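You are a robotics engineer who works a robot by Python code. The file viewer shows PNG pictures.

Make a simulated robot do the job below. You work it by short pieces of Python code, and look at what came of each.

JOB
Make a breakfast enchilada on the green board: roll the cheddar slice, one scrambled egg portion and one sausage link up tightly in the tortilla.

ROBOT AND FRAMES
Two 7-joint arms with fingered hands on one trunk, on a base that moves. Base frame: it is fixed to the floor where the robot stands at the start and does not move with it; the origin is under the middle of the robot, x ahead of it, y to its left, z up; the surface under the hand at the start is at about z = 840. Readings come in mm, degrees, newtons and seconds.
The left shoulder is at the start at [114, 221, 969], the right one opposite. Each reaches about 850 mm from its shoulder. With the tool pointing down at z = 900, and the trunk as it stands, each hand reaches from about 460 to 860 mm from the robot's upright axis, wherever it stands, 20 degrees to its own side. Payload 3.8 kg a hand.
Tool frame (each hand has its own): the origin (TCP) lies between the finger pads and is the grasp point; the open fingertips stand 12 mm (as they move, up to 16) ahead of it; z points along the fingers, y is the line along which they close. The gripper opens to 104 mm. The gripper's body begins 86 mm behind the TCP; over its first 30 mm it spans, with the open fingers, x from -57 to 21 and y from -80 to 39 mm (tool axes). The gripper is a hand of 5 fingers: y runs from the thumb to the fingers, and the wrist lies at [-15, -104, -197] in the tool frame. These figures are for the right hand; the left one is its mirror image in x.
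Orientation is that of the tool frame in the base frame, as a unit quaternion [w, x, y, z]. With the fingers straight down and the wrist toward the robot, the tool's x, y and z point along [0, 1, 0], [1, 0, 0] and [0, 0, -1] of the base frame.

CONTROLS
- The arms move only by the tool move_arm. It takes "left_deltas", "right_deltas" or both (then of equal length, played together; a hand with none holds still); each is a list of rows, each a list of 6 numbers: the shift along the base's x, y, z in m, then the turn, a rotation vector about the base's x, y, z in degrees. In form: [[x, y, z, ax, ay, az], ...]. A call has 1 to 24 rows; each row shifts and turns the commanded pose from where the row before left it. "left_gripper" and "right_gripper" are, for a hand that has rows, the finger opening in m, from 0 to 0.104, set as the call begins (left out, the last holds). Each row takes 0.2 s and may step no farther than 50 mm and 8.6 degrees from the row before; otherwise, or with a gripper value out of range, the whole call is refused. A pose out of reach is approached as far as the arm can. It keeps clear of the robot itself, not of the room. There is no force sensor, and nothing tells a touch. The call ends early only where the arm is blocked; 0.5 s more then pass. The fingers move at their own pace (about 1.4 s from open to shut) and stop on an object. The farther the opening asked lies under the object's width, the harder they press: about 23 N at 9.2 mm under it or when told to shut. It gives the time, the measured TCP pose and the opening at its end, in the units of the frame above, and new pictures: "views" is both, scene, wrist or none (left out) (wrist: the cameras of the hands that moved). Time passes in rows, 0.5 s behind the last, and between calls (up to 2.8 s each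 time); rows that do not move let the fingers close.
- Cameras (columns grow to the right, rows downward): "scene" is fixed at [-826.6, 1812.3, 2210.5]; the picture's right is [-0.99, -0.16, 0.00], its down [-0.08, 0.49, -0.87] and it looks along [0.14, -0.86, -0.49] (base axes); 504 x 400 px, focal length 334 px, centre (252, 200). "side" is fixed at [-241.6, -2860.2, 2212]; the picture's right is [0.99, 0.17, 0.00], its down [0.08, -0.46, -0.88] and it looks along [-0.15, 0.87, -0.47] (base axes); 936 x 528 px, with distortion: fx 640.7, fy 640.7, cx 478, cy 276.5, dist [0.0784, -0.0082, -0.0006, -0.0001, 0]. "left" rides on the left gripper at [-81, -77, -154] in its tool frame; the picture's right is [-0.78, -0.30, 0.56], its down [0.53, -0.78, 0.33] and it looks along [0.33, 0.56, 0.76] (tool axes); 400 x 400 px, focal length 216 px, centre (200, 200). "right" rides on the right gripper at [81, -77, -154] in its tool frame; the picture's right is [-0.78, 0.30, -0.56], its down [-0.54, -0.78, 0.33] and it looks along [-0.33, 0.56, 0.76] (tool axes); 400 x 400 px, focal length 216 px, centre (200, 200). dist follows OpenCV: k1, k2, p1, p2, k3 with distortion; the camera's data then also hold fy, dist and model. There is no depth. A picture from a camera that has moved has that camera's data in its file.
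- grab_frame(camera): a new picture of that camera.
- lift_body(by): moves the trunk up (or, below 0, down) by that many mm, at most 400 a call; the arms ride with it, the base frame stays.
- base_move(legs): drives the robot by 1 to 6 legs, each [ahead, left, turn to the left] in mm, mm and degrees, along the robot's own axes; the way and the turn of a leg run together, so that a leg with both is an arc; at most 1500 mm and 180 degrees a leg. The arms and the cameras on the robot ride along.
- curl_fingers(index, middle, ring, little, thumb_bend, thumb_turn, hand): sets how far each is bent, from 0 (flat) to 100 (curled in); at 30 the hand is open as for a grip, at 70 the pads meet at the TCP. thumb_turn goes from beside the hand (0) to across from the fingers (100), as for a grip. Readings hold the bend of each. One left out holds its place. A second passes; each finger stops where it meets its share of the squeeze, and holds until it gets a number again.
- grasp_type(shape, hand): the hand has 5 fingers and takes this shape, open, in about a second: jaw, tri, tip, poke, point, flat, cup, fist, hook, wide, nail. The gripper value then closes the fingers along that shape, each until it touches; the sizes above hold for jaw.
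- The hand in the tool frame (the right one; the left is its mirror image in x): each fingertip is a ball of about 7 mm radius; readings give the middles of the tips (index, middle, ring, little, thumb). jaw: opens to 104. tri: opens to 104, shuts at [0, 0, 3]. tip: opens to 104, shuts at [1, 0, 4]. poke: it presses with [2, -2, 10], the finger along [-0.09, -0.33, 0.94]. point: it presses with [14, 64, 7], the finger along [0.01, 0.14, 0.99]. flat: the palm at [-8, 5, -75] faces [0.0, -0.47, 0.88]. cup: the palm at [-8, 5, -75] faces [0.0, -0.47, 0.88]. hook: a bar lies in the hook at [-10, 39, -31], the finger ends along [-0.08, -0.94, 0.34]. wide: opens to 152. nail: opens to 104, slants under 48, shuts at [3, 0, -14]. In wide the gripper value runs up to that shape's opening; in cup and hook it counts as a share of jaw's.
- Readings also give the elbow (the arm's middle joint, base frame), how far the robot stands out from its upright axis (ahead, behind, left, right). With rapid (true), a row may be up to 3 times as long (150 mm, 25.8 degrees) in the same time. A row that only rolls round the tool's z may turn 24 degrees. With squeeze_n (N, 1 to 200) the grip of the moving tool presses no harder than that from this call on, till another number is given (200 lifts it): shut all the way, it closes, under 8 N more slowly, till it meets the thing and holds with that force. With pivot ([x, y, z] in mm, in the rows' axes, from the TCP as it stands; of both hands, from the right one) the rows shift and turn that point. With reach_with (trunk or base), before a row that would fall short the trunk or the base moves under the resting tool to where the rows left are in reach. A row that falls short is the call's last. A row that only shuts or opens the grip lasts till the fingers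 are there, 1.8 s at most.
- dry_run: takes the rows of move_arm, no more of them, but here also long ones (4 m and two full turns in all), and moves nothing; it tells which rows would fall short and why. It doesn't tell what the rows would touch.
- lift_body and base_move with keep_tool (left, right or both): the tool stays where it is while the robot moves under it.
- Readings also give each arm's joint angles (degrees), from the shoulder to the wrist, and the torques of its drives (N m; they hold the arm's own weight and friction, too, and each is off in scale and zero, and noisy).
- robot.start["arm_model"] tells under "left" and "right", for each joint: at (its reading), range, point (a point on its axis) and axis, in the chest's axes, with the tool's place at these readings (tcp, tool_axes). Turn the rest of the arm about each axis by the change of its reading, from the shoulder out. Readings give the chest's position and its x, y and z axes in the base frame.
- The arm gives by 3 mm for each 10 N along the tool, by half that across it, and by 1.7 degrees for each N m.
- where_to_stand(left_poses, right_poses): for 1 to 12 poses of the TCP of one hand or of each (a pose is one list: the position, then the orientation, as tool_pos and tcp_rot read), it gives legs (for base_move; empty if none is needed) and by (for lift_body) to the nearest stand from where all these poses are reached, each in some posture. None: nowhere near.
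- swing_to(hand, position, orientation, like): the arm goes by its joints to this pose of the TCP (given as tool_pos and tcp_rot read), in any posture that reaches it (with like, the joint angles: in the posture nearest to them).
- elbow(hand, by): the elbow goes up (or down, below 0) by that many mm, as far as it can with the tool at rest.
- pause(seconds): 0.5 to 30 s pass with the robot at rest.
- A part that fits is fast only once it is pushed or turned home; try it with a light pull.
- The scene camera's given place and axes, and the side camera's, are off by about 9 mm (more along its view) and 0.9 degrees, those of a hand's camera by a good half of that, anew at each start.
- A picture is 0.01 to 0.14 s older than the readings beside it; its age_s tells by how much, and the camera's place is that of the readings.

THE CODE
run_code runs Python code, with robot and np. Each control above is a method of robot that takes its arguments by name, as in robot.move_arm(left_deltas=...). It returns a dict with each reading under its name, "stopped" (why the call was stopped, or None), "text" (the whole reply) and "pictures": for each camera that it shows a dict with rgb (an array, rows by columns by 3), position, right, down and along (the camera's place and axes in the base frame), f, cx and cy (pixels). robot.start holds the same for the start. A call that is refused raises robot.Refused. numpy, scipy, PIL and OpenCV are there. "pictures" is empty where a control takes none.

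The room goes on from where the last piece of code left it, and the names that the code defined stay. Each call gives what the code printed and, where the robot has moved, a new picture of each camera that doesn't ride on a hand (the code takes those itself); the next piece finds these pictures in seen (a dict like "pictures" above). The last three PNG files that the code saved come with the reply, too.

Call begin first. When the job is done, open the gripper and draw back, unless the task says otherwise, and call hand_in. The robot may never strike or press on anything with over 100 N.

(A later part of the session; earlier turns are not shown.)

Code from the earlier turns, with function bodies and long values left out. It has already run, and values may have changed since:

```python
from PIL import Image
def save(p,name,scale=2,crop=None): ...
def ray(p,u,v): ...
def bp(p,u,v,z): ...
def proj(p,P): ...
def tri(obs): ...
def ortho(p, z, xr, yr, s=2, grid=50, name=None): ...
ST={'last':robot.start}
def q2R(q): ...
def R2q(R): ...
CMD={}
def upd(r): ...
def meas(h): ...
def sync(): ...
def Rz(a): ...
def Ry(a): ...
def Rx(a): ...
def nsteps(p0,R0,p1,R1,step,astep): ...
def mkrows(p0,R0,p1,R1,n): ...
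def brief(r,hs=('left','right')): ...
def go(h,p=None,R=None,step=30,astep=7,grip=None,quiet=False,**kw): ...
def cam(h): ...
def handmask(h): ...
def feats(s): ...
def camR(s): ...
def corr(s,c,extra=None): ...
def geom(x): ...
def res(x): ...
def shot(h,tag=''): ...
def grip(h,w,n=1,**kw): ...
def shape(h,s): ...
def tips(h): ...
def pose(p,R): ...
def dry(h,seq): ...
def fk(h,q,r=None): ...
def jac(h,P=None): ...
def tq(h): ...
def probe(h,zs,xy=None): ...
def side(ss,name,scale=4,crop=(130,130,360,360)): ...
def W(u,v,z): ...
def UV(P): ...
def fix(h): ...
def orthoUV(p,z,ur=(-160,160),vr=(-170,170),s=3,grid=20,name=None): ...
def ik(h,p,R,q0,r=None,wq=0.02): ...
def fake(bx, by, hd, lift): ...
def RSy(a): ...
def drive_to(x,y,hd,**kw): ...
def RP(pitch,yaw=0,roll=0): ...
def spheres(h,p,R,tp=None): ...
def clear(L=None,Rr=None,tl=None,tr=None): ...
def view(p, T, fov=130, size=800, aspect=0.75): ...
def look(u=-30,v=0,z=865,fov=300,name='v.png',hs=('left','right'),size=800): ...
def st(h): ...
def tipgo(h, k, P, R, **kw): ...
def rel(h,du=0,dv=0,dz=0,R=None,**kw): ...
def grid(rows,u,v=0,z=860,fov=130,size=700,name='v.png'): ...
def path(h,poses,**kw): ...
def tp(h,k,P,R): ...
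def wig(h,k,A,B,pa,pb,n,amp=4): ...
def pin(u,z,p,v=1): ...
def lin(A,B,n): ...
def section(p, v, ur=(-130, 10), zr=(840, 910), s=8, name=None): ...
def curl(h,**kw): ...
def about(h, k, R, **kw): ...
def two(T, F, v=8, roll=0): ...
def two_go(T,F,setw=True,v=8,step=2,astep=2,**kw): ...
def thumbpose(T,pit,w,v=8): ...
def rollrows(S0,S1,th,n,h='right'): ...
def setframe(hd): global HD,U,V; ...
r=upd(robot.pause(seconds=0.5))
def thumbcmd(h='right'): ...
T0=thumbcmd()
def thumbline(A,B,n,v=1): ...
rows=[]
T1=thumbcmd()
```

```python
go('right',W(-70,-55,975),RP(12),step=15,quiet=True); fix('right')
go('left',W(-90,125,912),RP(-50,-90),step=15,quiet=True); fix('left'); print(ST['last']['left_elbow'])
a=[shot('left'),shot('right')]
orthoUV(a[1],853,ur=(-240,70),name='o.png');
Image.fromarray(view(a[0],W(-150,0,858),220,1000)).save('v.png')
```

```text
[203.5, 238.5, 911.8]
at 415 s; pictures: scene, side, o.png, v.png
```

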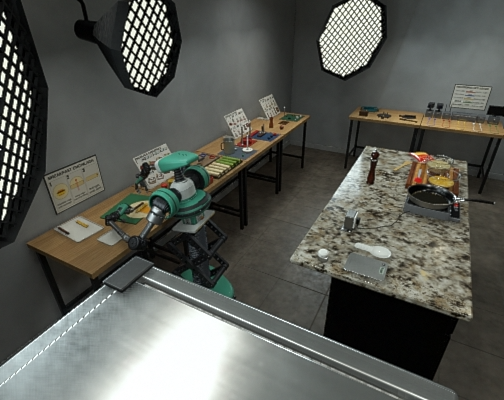

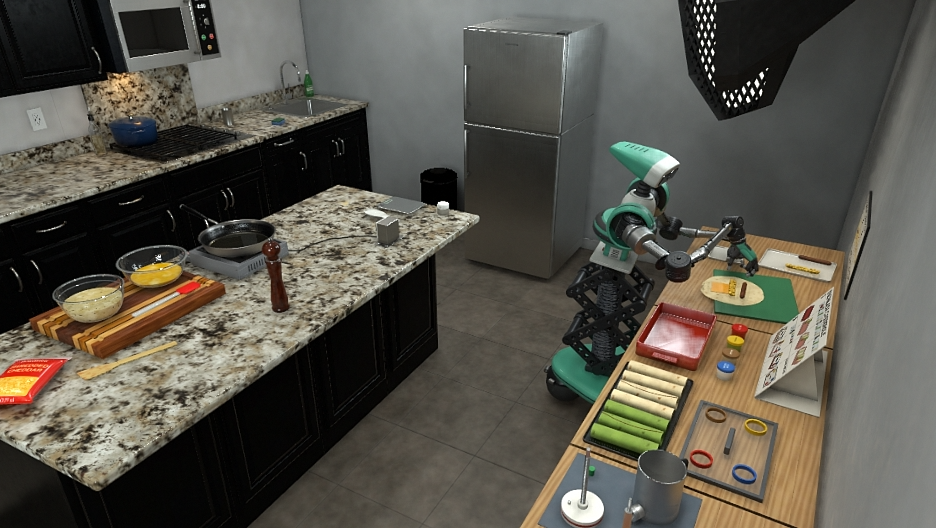

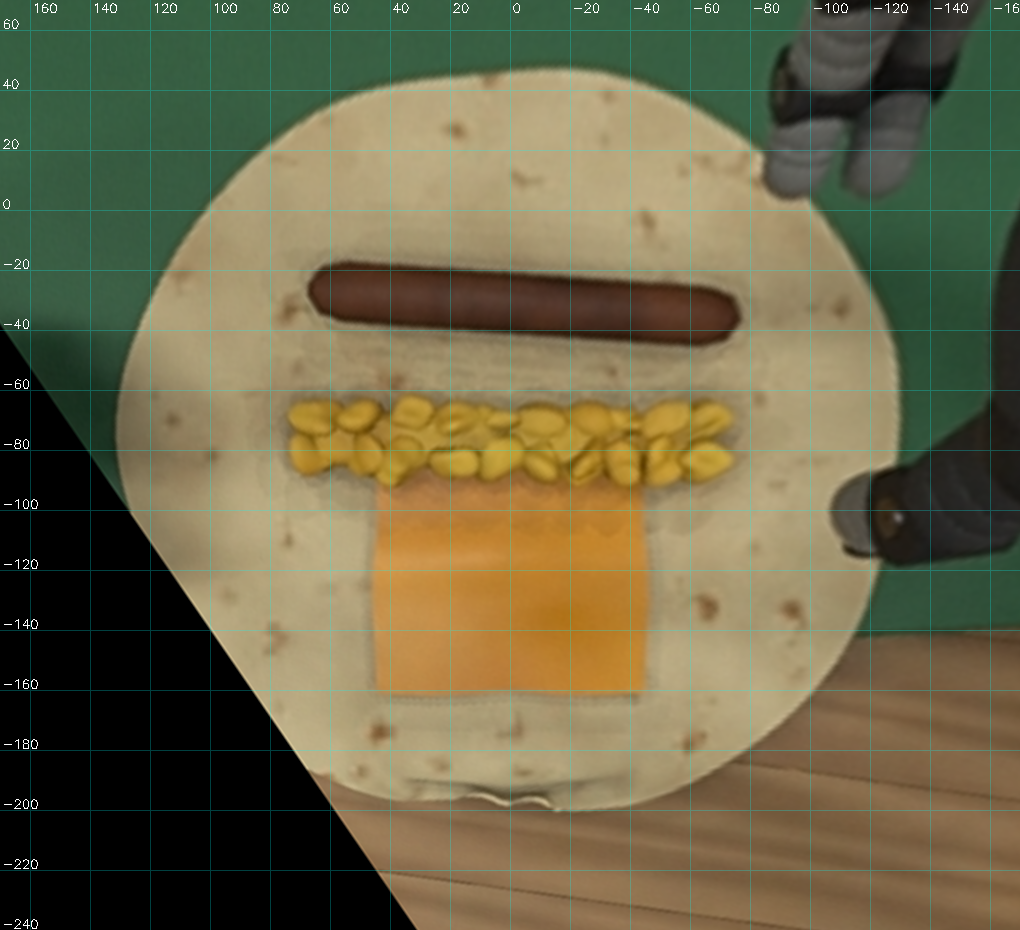

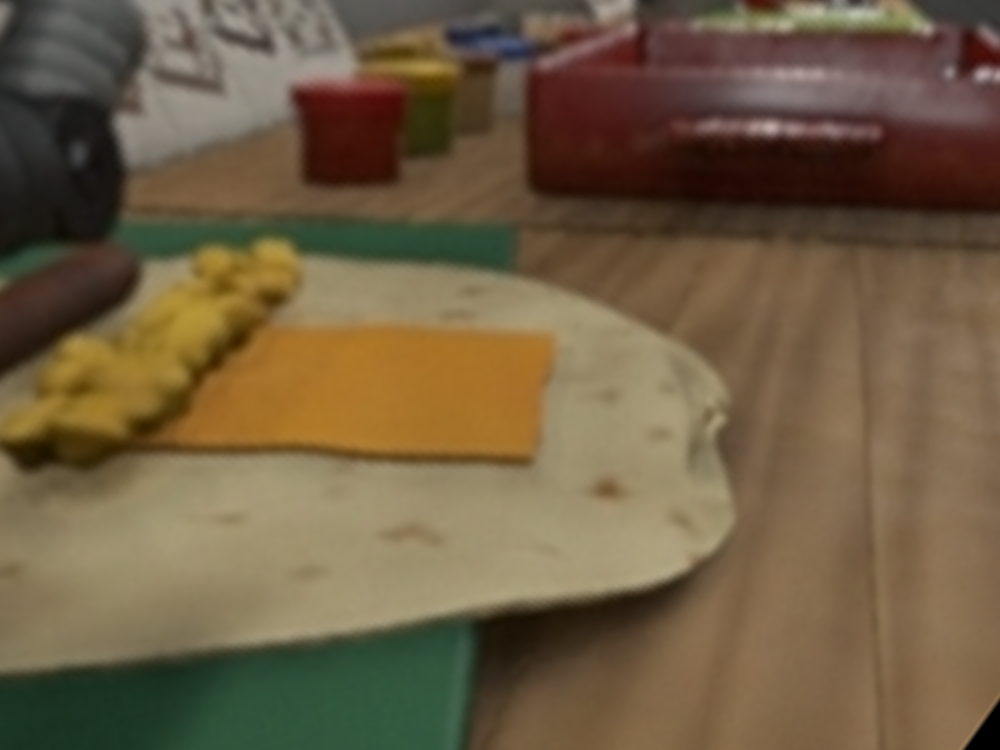

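```python
st('right'); st('left')
```

```text
right tcp [-70.9 -55.5 975.4] err [ 0.3 -0.  -0.1] w 60.0 tips [[-35.9, -47.4, 964.2], [-35.3, -63.8, 963.4], [-67.2, -80.0, 1031.1], [-108.1, -55.0, 980.8]] tq [13.94, 0.25, 7.5, 1.2, -0.49, 0.23, -0.01] elb [ 143. -546. 1084.]
left tcp [-91.9 126.8 913.9] err [0. 0. 0.] w 0.0 tips [[-97.1, 175.0, 945.5], [-82.2, 175.9, 945.2], [-67.2, 181.1, 946.9], [-112.0, 130.2, 940.1]] tq [10.15, 2.65, 4.99, 4.69, 1.21, 0.04, 0.09] elb [204. 238. 912.]
at 415 s; pictures: none, as the robot has not moved
```

```python
sl=shot('left'); sr=shot('right')
grid([[sl,sr]],-100,0,860,fov=330,size=900)
orthoUV(sr,856,ur=(-240,100),vr=(-170,170),name='o.png')
section(sl,62,ur=(-230,10),zr=(835,900),s=6,name='s.png')
print(UV(sl['position']),UV(sr['position']))
```

```text
[-177.59021831  291.6166697   949.8358947 ] [-122.30272889   27.78229016 1144.06588577]
at 415 s; pictures: v.png, o.png, s.png
```

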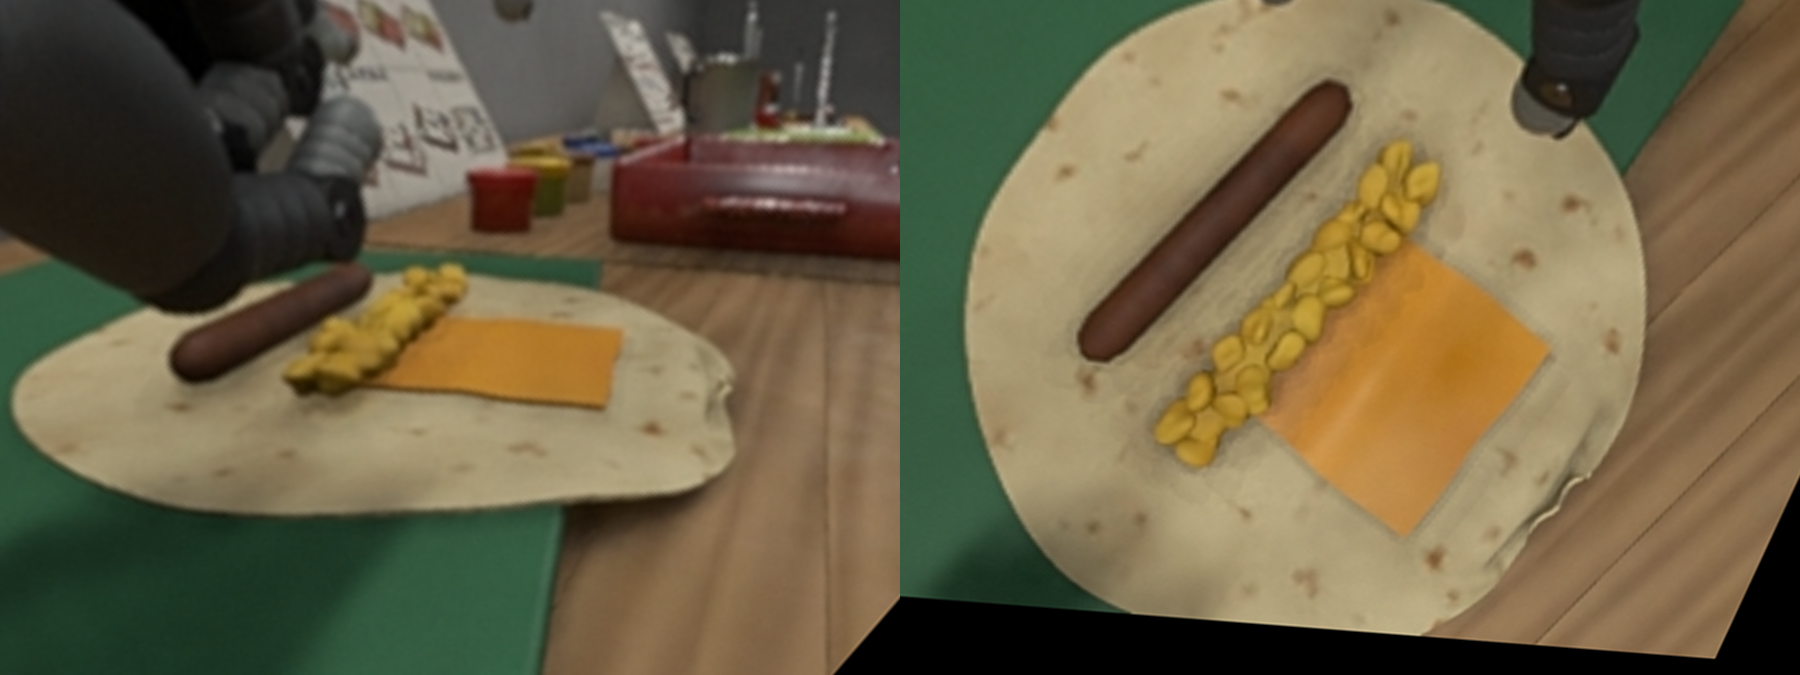

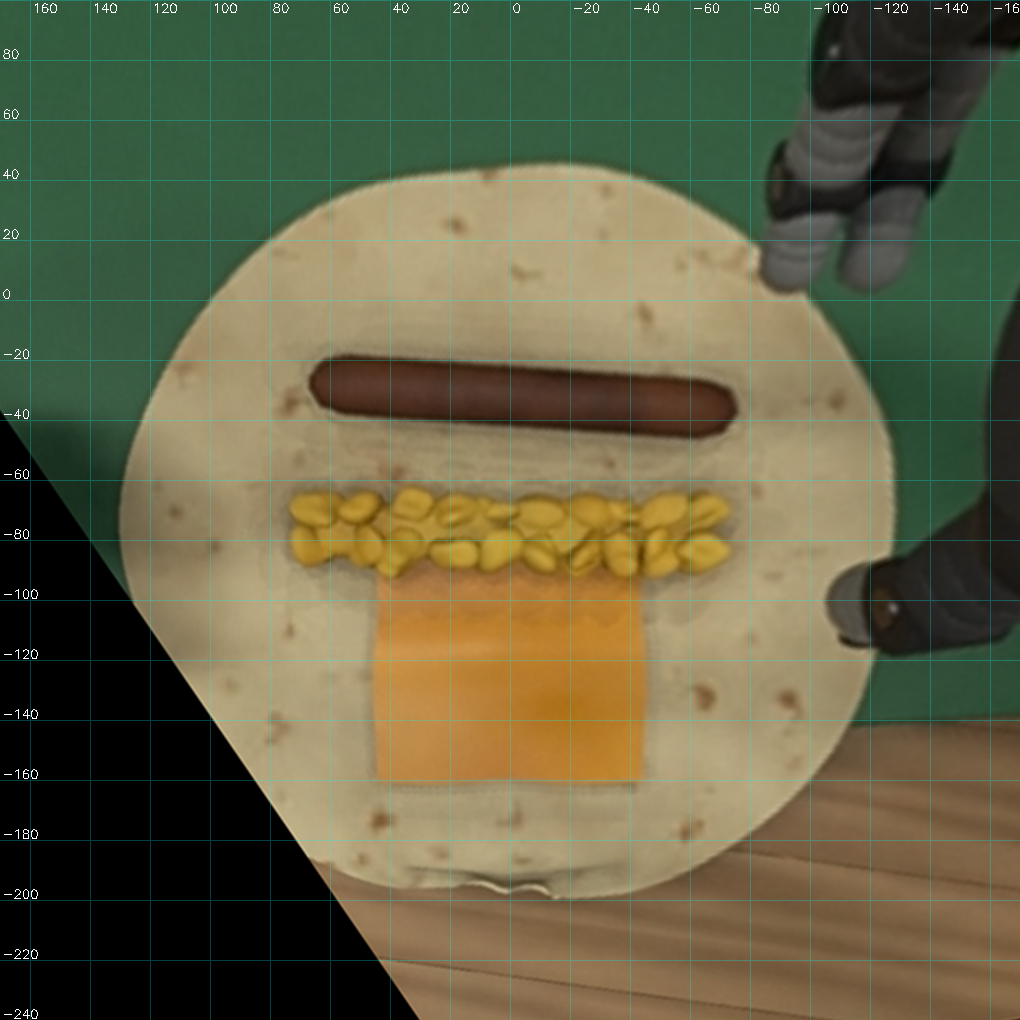

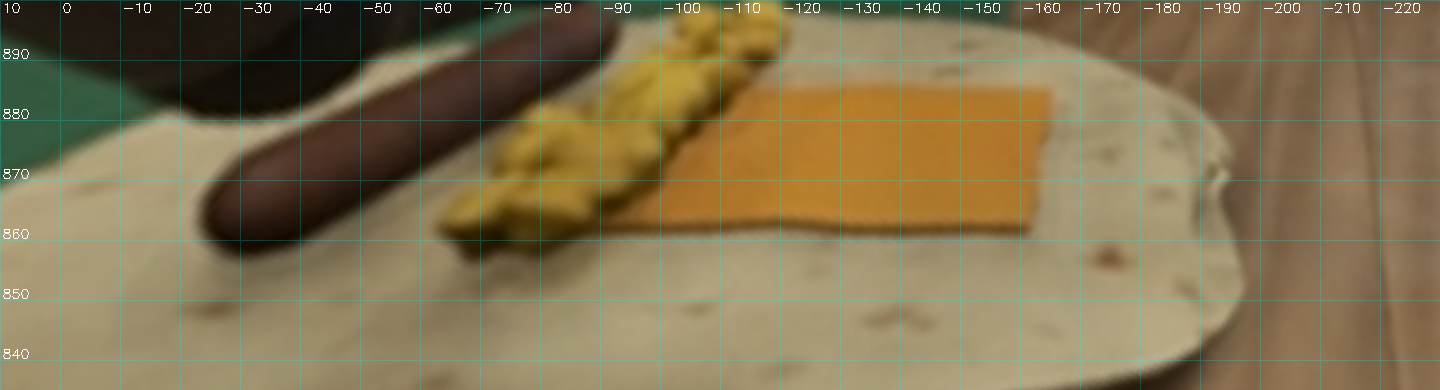

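```python
h='right'; fix(h)
R=RP(22)
tipgo(h,[0,1],W(12,-3,900),R,quiet=True); st(h)
tipgo(h,[0,1],W(12,-3,866),R,step=8,quiet=True); st(h)
for z in (863,861.5,860.5,859.7):
    tipgo(h,[0,1],W(12,-3,z),R,step=2,quiet=True); st(h)
sl=shot('left'); sr=shot('right')
grid([[sl,sr]],-40,0,860,fov=300,size=800)
```

```text
right tcp [-21.5  -1.8 919.5] err [-0.9  1.1  1.8] w 59.9 tips [[10.8, 6.2, 902.1], [11.2, -10.2, 901.2], [-7.6, -26.4, 973.5], [-57.1, -1.4, 931.6]] tq [15.88, 0.12, 7.59, 2.25, -0.36, 0.25, 0.0] elb [ 202. -479. 1075.]
right tcp [-21.3  -2.5 883.8] err [-0.7  0.4  0.1] w 59.9 tips [[11.1, 5.6, 866.5], [11.5, -10.8, 865.6], [-7.6, -27.2, 937.8], [-56.9, -2.1, 895.8]] tq [15.68, -0.77, 7.37, 2.16, -0.31, 0.26, 0.06] elb [ 194. -479. 1058.]
right tcp [-20.8  -1.9 879.7] err [-0.2  1.  -1. ] w 59.9 tips [[11.6, 6.1, 862.4], [12.0, -10.3, 861.5], [-7.0, -26.5, 933.7], [-56.4, -1.5, 891.7]] tq [16.07, -0.57, 7.43, 2.71, -0.29, 0.19, 0.05] elb [ 193. -481. 1057.]
right tcp [-19.5  -2.  878. ] err [ 1.2  0.9 -1.2] w 59.9 tips [[12.9, 6.1, 860.8], [13.4, -10.3, 859.8], [-5.9, -26.7, 932.0], [-55.1, -1.5, 889.9]] tq [16.0, -0.43, 7.37, 2.16, -0.22, 0.12, -0.03] elb [ 193. -481. 1057.]
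right tcp [-19.6  -1.9 878. ] err [ 1.1  1.  -0.2] w 59.9 tips [[12.8, 6.1, 860.8], [13.3, -10.3, 859.8], [-6.0, -26.7, 932.0], [-55.2, -1.4, 889.9]] tq [15.96, -0.11, 7.4, 2.45, -0.2, 0.12, 0.01] elb [ 193. -481. 1057.]
right tcp [-19.4  -2.  877.9] err [1.3 0.9 0.5] w 59.9 tips [[13.1, 6.0, 860.7], [13.5, -10.4, 859.7], [-5.8, -26.8, 931.9], [-55.0, -1.5, 889.8]] tq [15.88, -0.92, 7.13, 1.96, -0.26, 0.2, -0.04] elb [ 193. -481. 1057.]
at 419 s; pictures: scene, side, v.png
```

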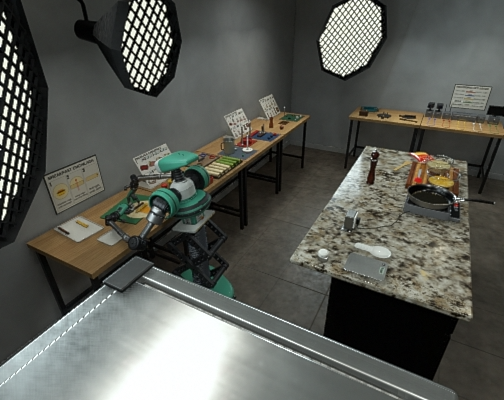

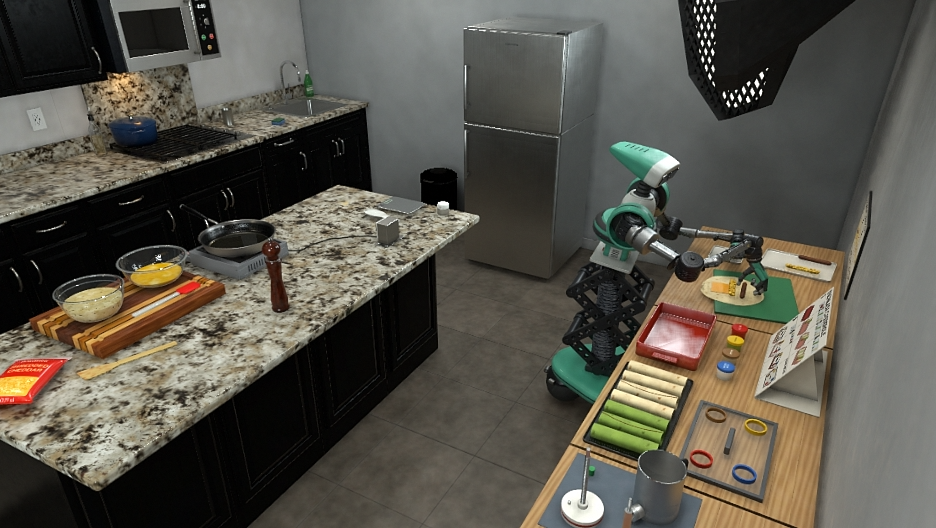

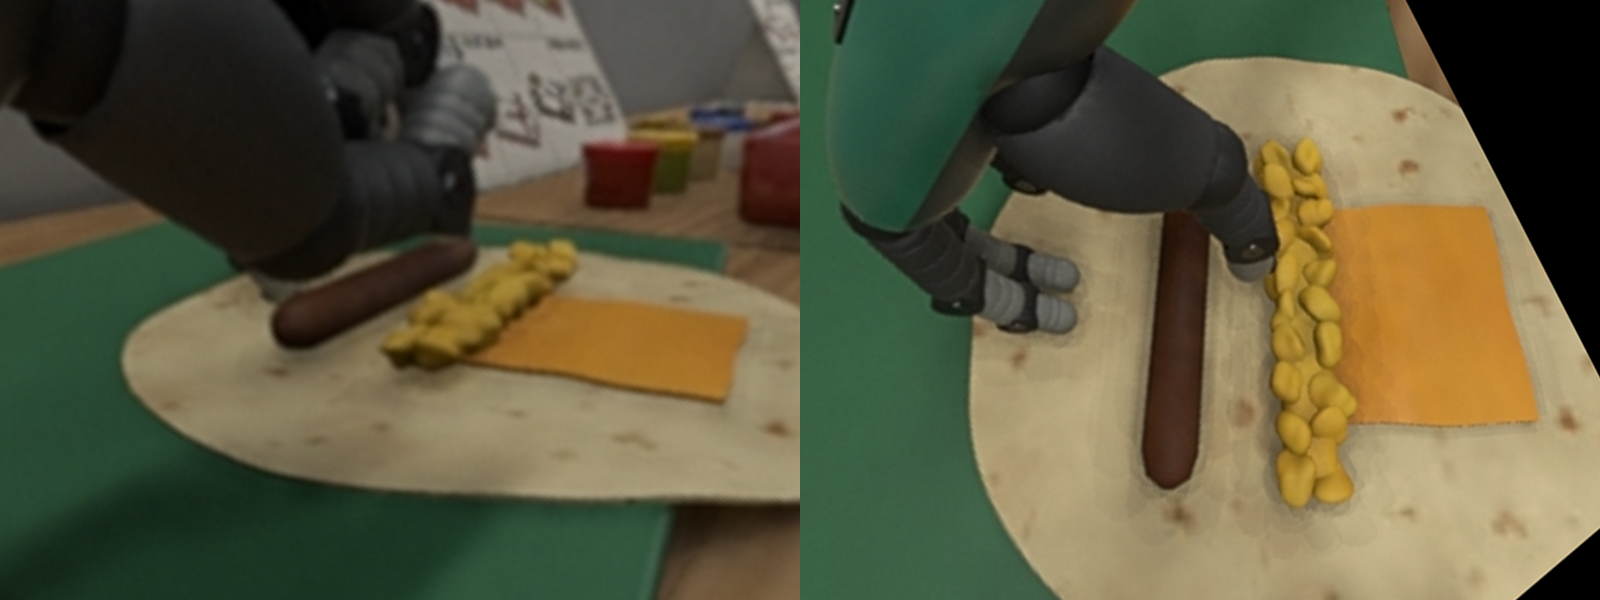

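```python
rel(h,dz=-1.3,step=1,quiet=True); st(h)
rel(h,du=14,step=1.5,quiet=True); st(h)
s1=shot('right')
rel(h,du=14,step=1.5,quiet=True); st(h)
sl=shot('left'); sr=shot('right')
a=orthoUV(s1,854,ur=(-220,100),vr=(-150,150),s=2.5); b=orthoUV(sr,854,ur=(-220,100),vr=(-150,150),s=2.5)
Image.fromarray(np.hstack([a,b])).save('o.png')
```

```text
right tcp [-20.8  -2.  877.8] err [-0.1  0.9  1.7] w 60.4 tips [[9.7, 6.9, 859.8], [12.2, -10.3, 859.8], [-7.4, -26.7, 931.9], [-56.5, -1.6, 889.6]] tq [14.56, -0.44, 6.26, 2.16, -0.08, 0.12, 0.01] elb [ 193. -479. 1054.]
right tcp [ -8.2  -2.  878.6] err [-1.5  0.9  2.5] w 59.9 tips [[24.8, 6.8, 861.0], [24.6, -9.8, 861.4], [5.4, -26.8, 932.6], [-43.8, -1.7, 890.4]] tq [14.56, 0.0, 5.82, 1.11, -0.64, 0.35, 0.02] elb [ 199. -474. 1056.]
right tcp [  7.3  -2.5 876.8] err [-0.   0.4  0.7] w 60.3 tips [[40.3, 6.3, 859.1], [39.6, -11.2, 859.6], [20.8, -27.2, 930.8], [-28.4, -2.1, 888.6]] tq [15.34, -0.51, 5.88, 1.29, -0.57, 0.47, 0.0] elb [ 205. -465. 1059.]
at 425 s; pictures: scene, side, o.png
```

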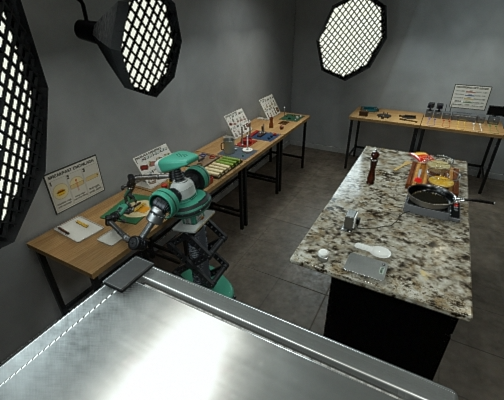

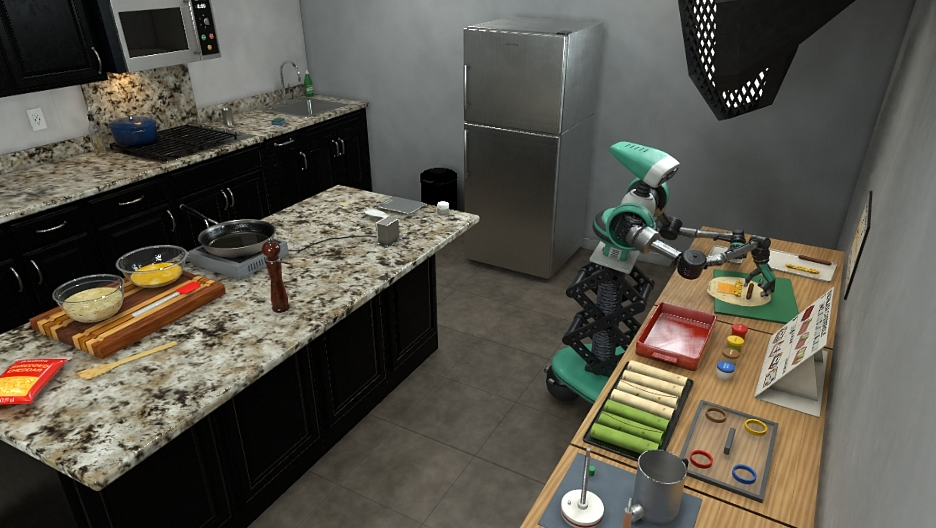

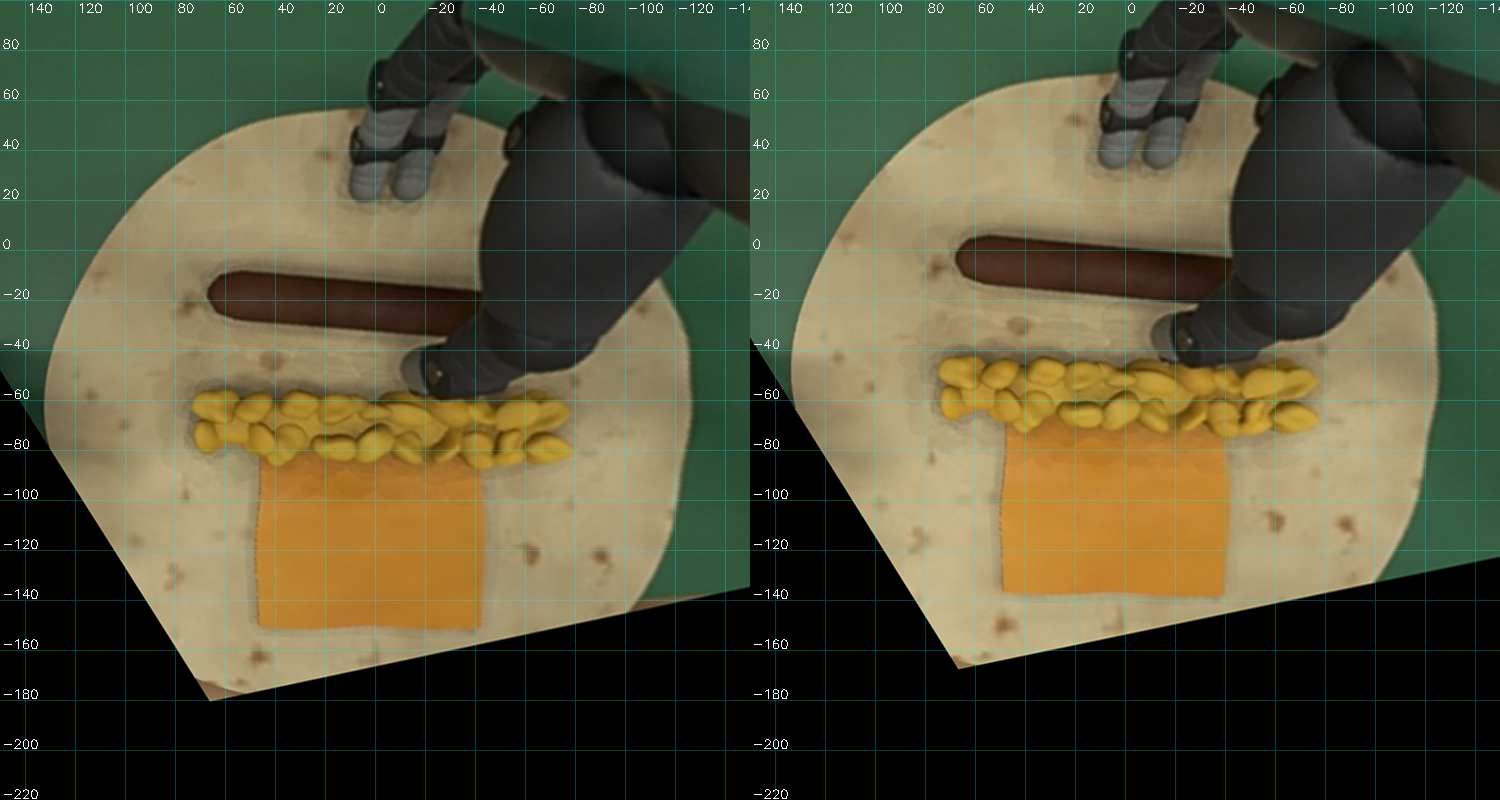

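```python
rel(h,dz=8,step=3,quiet=True); fix(h)
go(h,W(-20,-10,950),RP(10),quiet=True)
go(h,W(-150,-35,905),RP(-20),quiet=True); st(h)
sl=shot('left'); sr=shot('right')
print(UV(sl['position']),UV(sr['position']))
grid([[sl,sr]],-165,0,853,fov=120,size=800)
orthoUV(sr,853,ur=(-220,40),vr=(-150,150),s=3,name='o.png')
```

```text
right tcp [-141.2  -36.4  907.9] err [ 8.8 -1.4  2.9] w 61.2 tips [[-105.1, -28.1, 915.6], [-105.5, -45.1, 916.0], [-166.2, -61.3, 957.6], [-176.0, -36.1, 893.6]] tq [9.06, 1.07, 5.93, 2.87, -1.06, -0.01, 0.03] elb [  72. -575. 1042.]
[-176.29663216  291.7629833   948.54019366] [-270.54151719   46.71999887 1026.78831948]
at 429 s; pictures: scene, side, v.png, o.png
```

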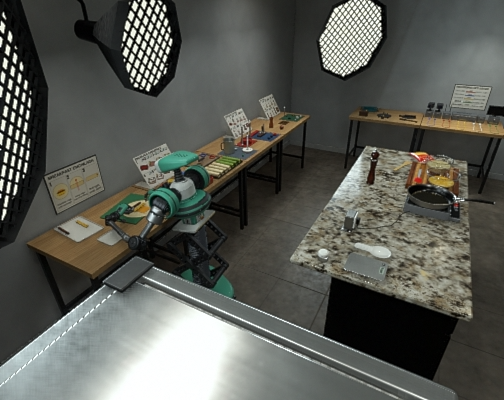

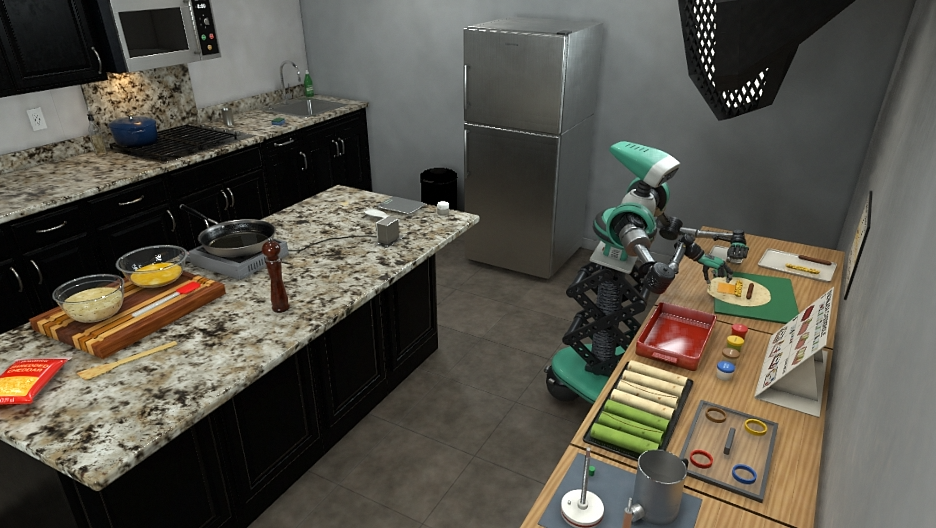

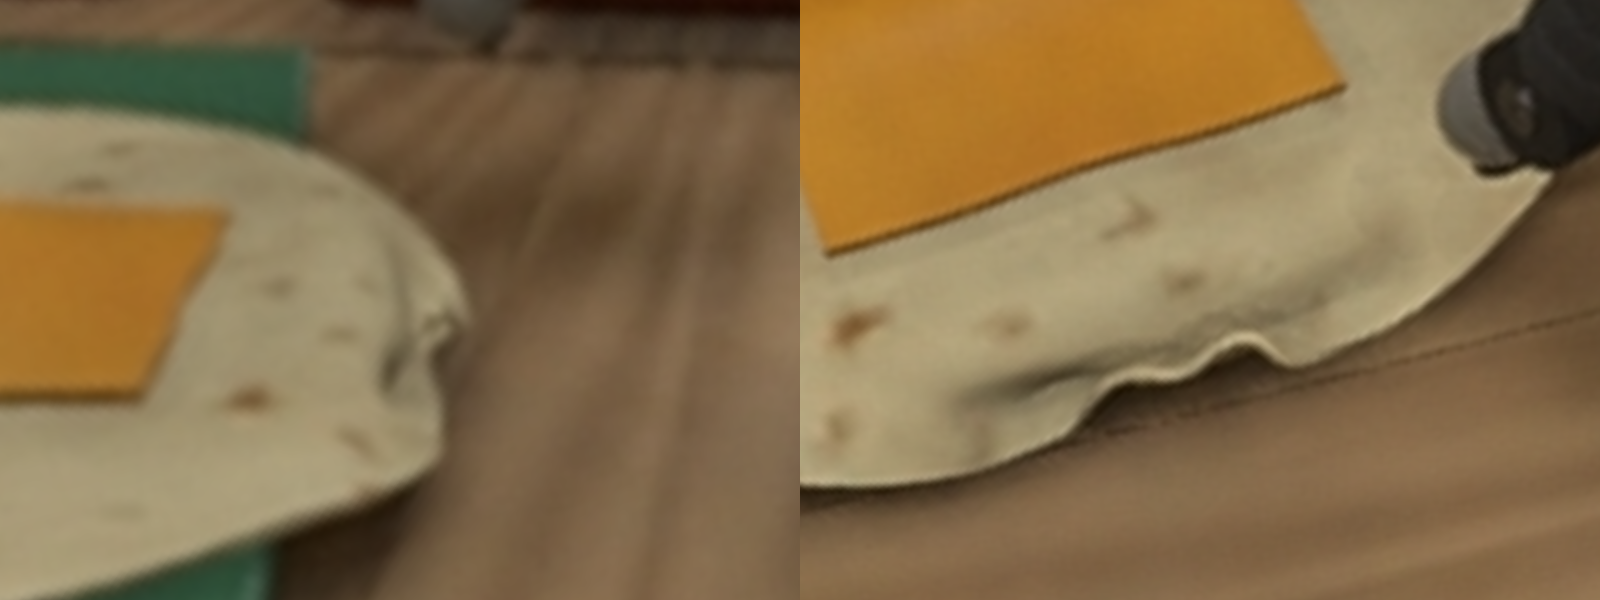

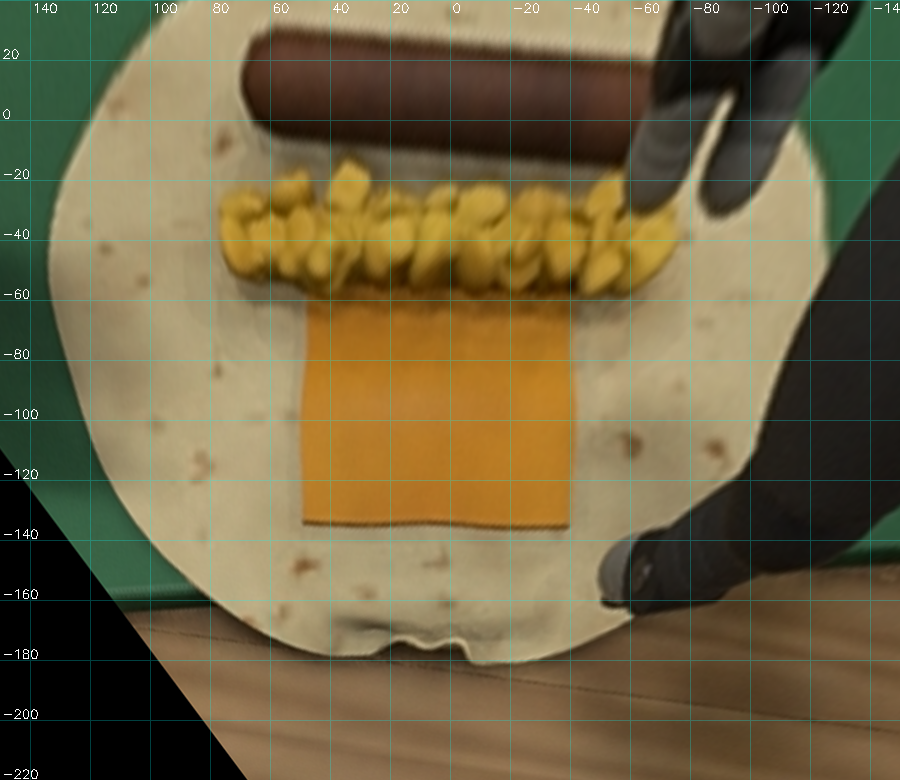

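```python
upd(robot.pause(0.5)); st(h); print(ST['last']['right_joint angles'] if 'right_joint angles' in ST['last'] else [k for k in ST['last']])
fix(h)
go(h,W(-53,3,925),RP(0),grip=38,quiet=True); st(h)
go('left',W(10,125,912),RP(-56,-90),quiet=True); st('left')
sl=shot('left'); sr=shot('right')
print(UV(sl['position']),UV(sr['position']))
orthoUV(sr,863,ur=(-200,60),vr=(-150,150),s=3,name='o.png')
section(sl,72,ur=(-140,20),zr=(840,910),s=8,name='s.png')
```

```text
Traceback (most recent call last):
  File "code87", line 1, in <module>
    upd(robot.pause(0.5)); st(h); print(ST['last']['right_joint angles'] if 'right_joint angles' in ST['last'] else [k for k in ST['last']])
        ~~~~~~~~~~~^^^^^
TypeError: Robot.__getattr__.<locals>.call() takes 0 positional arguments but 1 was given
at 429 s; pictures: none, as the robot has not moved
```

```python
upd(robot.pause(seconds=0.5)); st(h); print([k for k in ST['last']])
fix(h)
go(h,W(-53,3,925),RP(0),grip=38,quiet=True); st(h)
go('left',W(10,125,912),RP(-56,-90),quiet=True); st('left')
sl=shot('left'); sr=shot('right')
print(UV(sl['position']),UV(sr['position']))
orthoUV(sr,863,ur=(-200,60),vr=(-150,150),s=3,name='o.png')
section(sl,72,ur=(-140,20),zr=(840,910),s=8,name='s.png')
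```

```text
right tcp [-141.2  -36.4  907.8] err [ 8.8 -1.4  2.8] w 61.2 tips [[-105.1, -28.2, 915.5], [-105.5, -45.2, 915.9], [-166.3, -61.2, 957.5], [-176.0, -36.0, 893.5]] tq [9.75, 0.84, 6.24, 2.58, -0.9, 0.06, 0.0] elb [  72. -575. 1042.]
['stopped', 'text', 'time_s', 'left_tool_pos', 'left_tcp_rot', 'left_grip_width', 'left_shape', 'left_bend', 'left_fingertips', 'left_joint angles', 'left_joint torques', 'left_elbow', 'right_tool_pos', 'right_tcp_rot', 'right_grip_width', 'right_shape', 'right_bend', 'right_fingertips', 'right_joint angles', 'right_joint torques', 'right_elbow', 'trunk travel left (down, up)', 'robot x, y, heading', 'stands out', 'chest position', 'chest axes', 'pictures']
right tcp [-57.3   4.6 924.3] err [-4.3  1.6 -0.7] w 38.5 tips [[-31.3, 12.3, 920.1], [-31.4, -4.3, 921.0], [-64.7, -20.0, 979.6], [-84.7, 4.3, 920.9]] tq [14.06, -0.34, 8.07, 1.95, -0.63, 0.19, -0.02] elb [ 160. -518. 1056.]
left tcp [ 10.6 124.3 912.5] err [ 0.6 -0.7  0.5] w 0.0 tips [[5.6, 175.3, 939.4], [20.5, 176.1, 939.1], [35.5, 181.4, 940.2], [-9.5, 130.2, 938.2]] tq [14.13, 1.62, 4.04, 5.21, 1.11, -0.01, 0.17] elb [275. 154. 945.]
[-74.37932097 292.29147078 931.64066352] [-139.40489448   86.30398304 1078.89106743]
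at 432 s; pictures: scene, side, o.png, s.png
```

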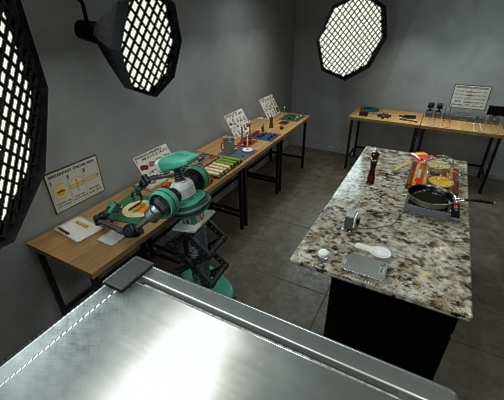

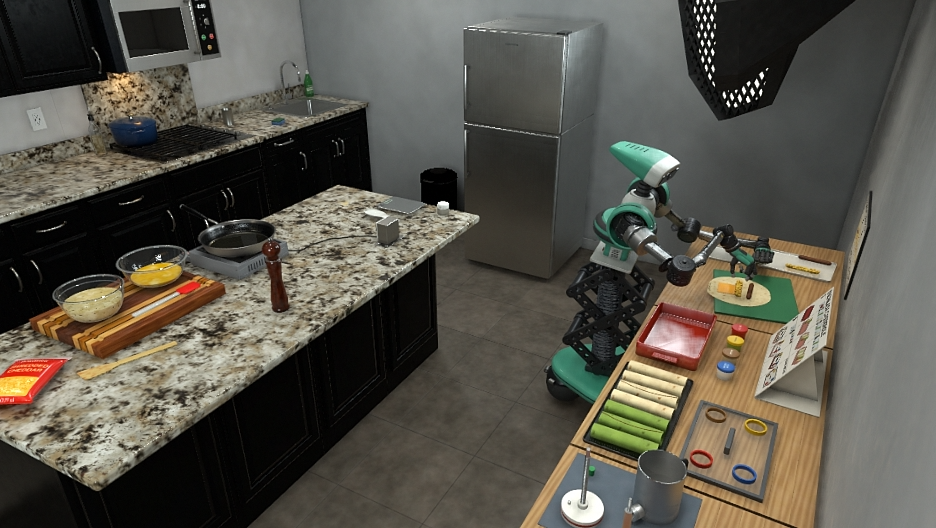

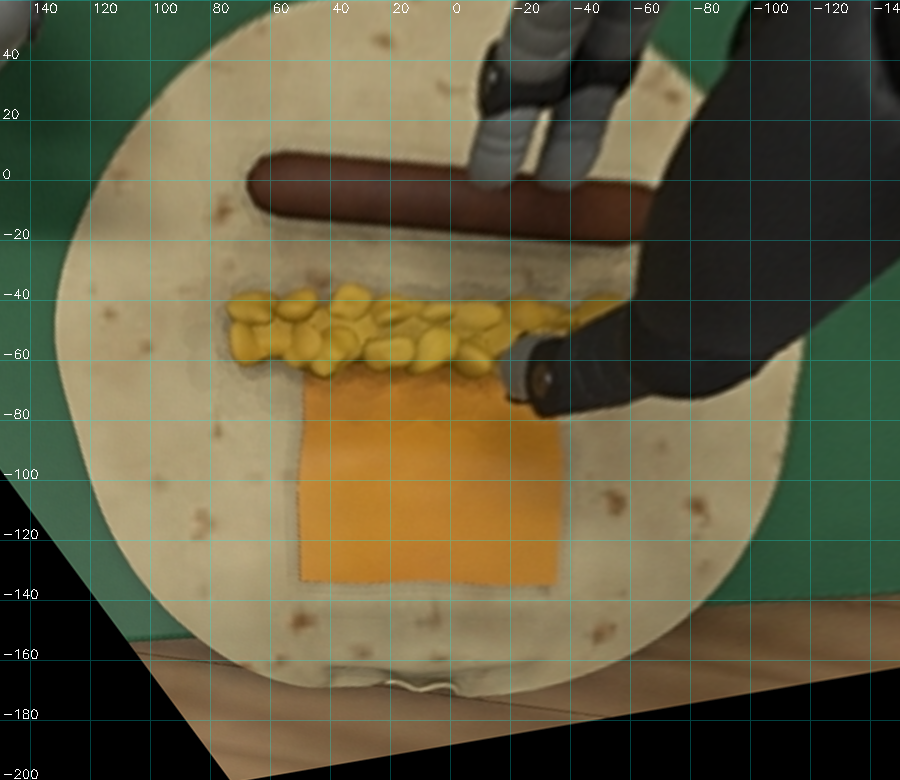

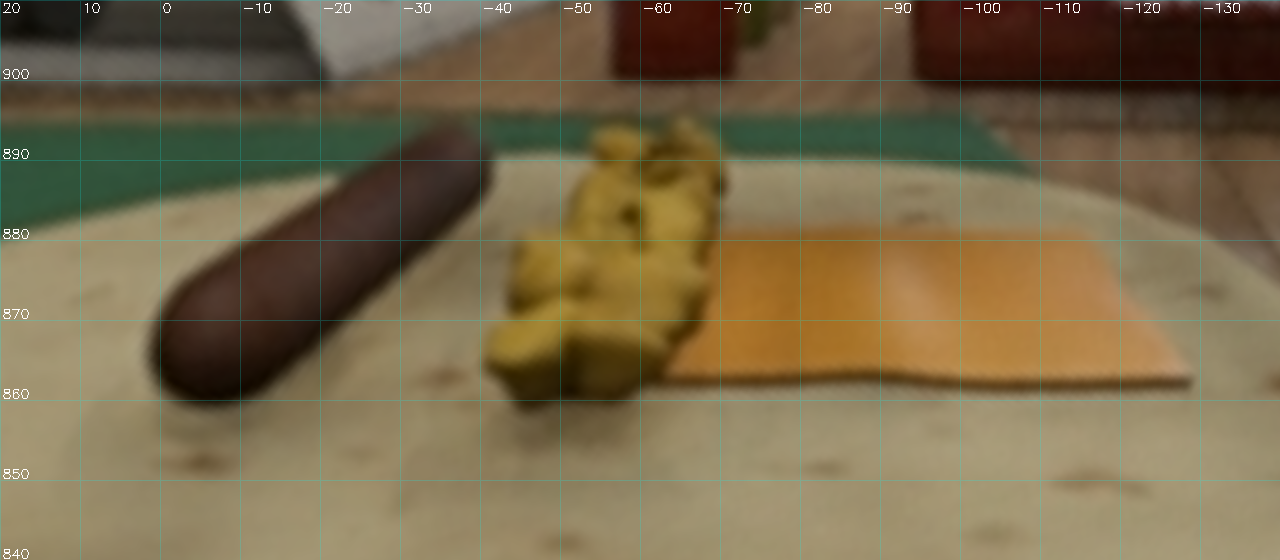

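```python
fix(h)
go(h,W(-52,3,895),RP(0),quiet=True); st(h); fix(h)
go(h,W(-52,3,869),RP(0),step=4,quiet=True); st(h)
grip(h,0,1,squeeze_n=3); grip(h,0,3); st(h)
s1=shot('left')
rel(h,dz=7,step=2,quiet=True); st(h)
s2=shot('left'); sr=shot('right')
a=section(s1,72,ur=(-120,10),zr=(845,910),s=6); b=section(s2,72,ur=(-120,10),zr=(845,910),s=6)
Image.fromarray(np.hstack([a,b])).save('s.png')
orthoUV(sr,870,ur=(-200,60),vr=(-150,150),s=3,name='o.png')
```

```text
right tcp [-51.6   2.4 894.3] err [ 0.4 -0.6 -0.7] w 38.5 tips [[-25.5, 10.0, 890.1], [-25.7, -6.6, 891.1], [-59.0, -22.1, 949.6], [-78.9, 2.0, 890.9]] tq [13.41, -0.54, 7.89, 1.97, -0.74, 0.29, -0.05] elb [ 153. -521. 1049.]
right tcp [-51.5   4.3 873.1] err [0.5 1.3 4.1] w 38.3 tips [[-25.3, 11.9, 869.5], [-25.5, -3.9, 869.2], [-60.0, -20.5, 928.1], [-78.7, 4.0, 869.1]] tq [9.11, 0.59, 4.9, 1.44, 0.3, -0.02, 0.0] elb [ 150. -519. 1040.]
right tcp [-51.    4.4 873.3] err [1.  1.4 4.3] w 28.6 tips [[-31.4, 13.6, 870.5], [-32.2, -3.2, 870.6], [-59.5, -20.8, 933.1], [-73.5, 4.7, 869.9]] tq [10.2, 0.86, 4.69, 0.93, 0.14, -0.17, -0.01] elb [ 150. -519. 1040.]
right tcp [-52.    4.6 876.5] err [-0.   1.6  0.5] w 28.6 tips [[-32.5, 13.8, 873.5], [-31.4, -3.7, 873.0], [-59.8, -20.6, 936.4], [-73.4, 4.7, 873.6]] tq [14.17, -0.23, 8.29, 1.91, -0.62, 0.16, -0.04] elb [ 151. -524. 1042.]
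at 438 s; pictures: scene, side, s.png, o.png
```

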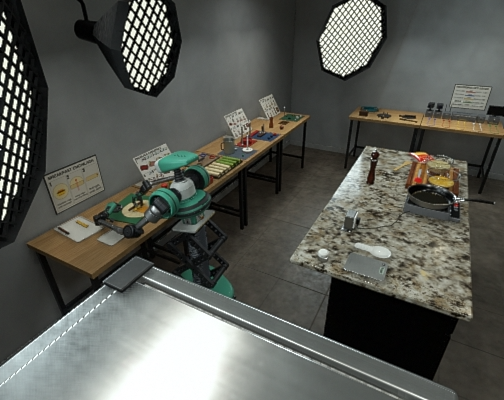

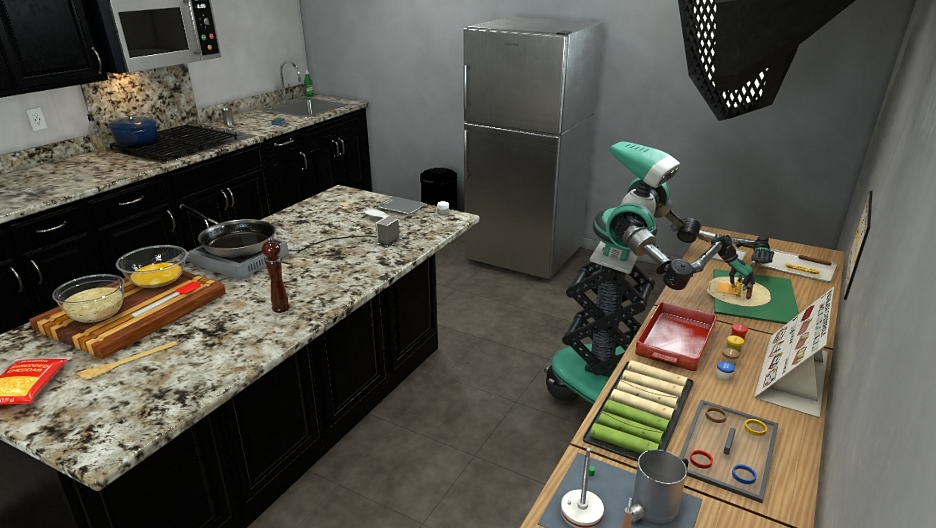

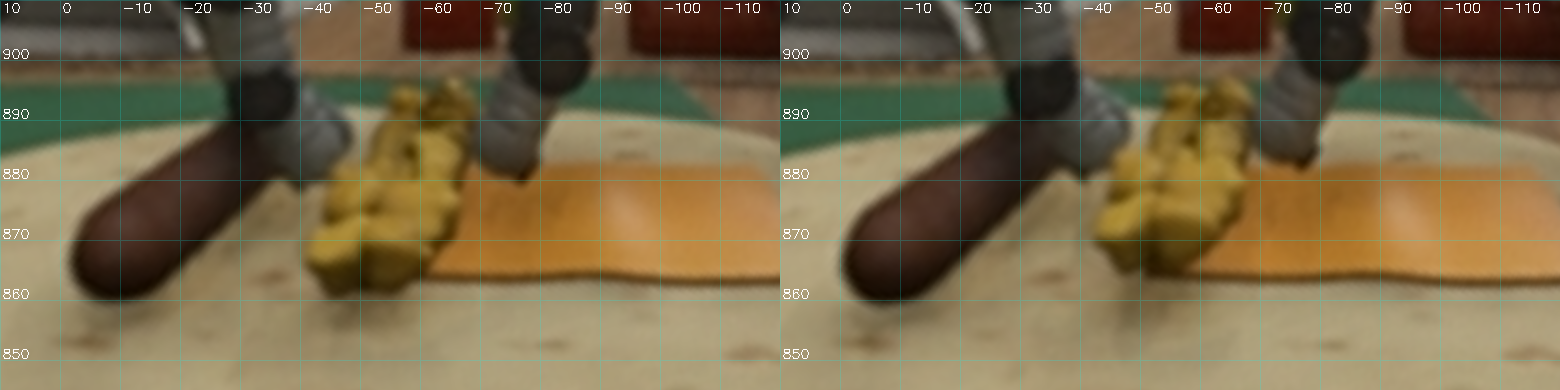

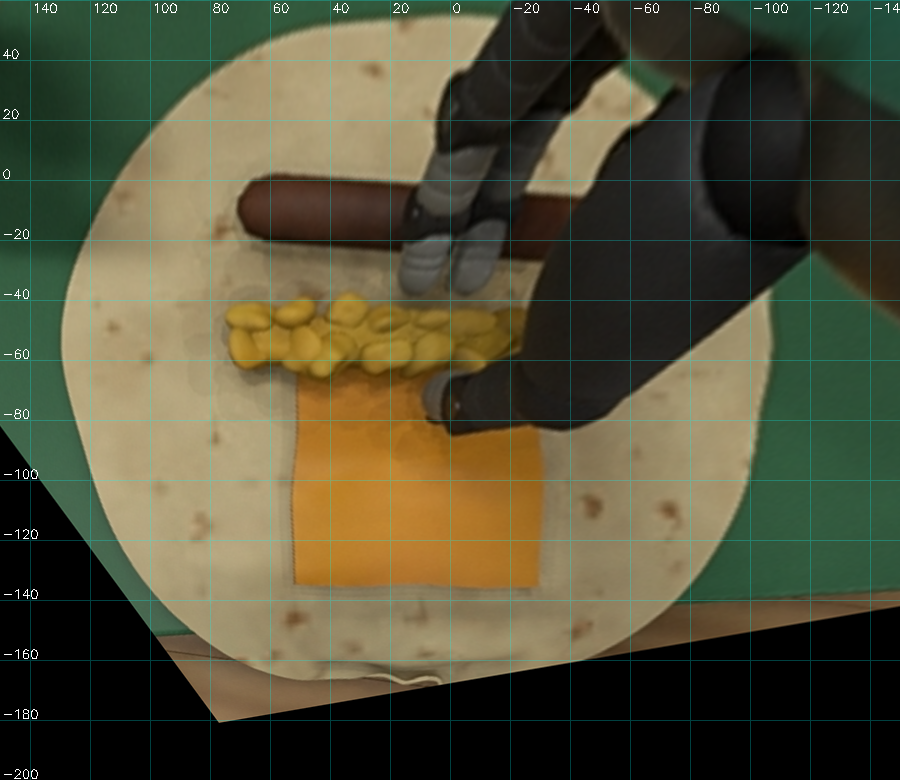

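```python
rel(h,dz=3,step=2,quiet=True)
rel(h,du=-23,dv=1,step=3,quiet=True); st(h)
s1=shot('left')
rel(h,dz=-4.5,step=1.5,quiet=True); st(h)
s2=shot('left'); sr=shot('right')
a=section(s1,72,ur=(-130,0),zr=(845,910),s=6); b=section(s2,72,ur=(-130,0),zr=(845,910),s=6)
Image.fromarray(np.hstack([a,b])).save('s.png')
orthoUV(sr,865,ur=(-200,60),vr=(-150,150),s=3,name='o.png')
```

```text
right tcp [-74.6   4.5 879.5] err [0.4 0.5 0.5] w 25.8 tips [[-55.8, 12.8, 875.9], [-55.9, -3.9, 875.7], [-81.9, -20.9, 941.1], [-96.5, 4.4, 876.9]] tq [12.95, -0.12, 7.87, 2.42, -0.9, 0.13, 0.06] elb [ 146. -527. 1038.]
right tcp [-74.3   4.9 875.6] err [0.7 0.9 1.1] w 25.8 tips [[-55.5, 13.2, 872.0], [-55.6, -3.5, 871.8], [-81.6, -20.5, 937.2], [-95.6, 4.9, 871.5]] tq [13.35, -0.31, 7.93, 2.35, -0.79, 0.26, 0.09] elb [ 148. -526. 1036.]
at 441 s; pictures: scene, side, s.png, o.png
```

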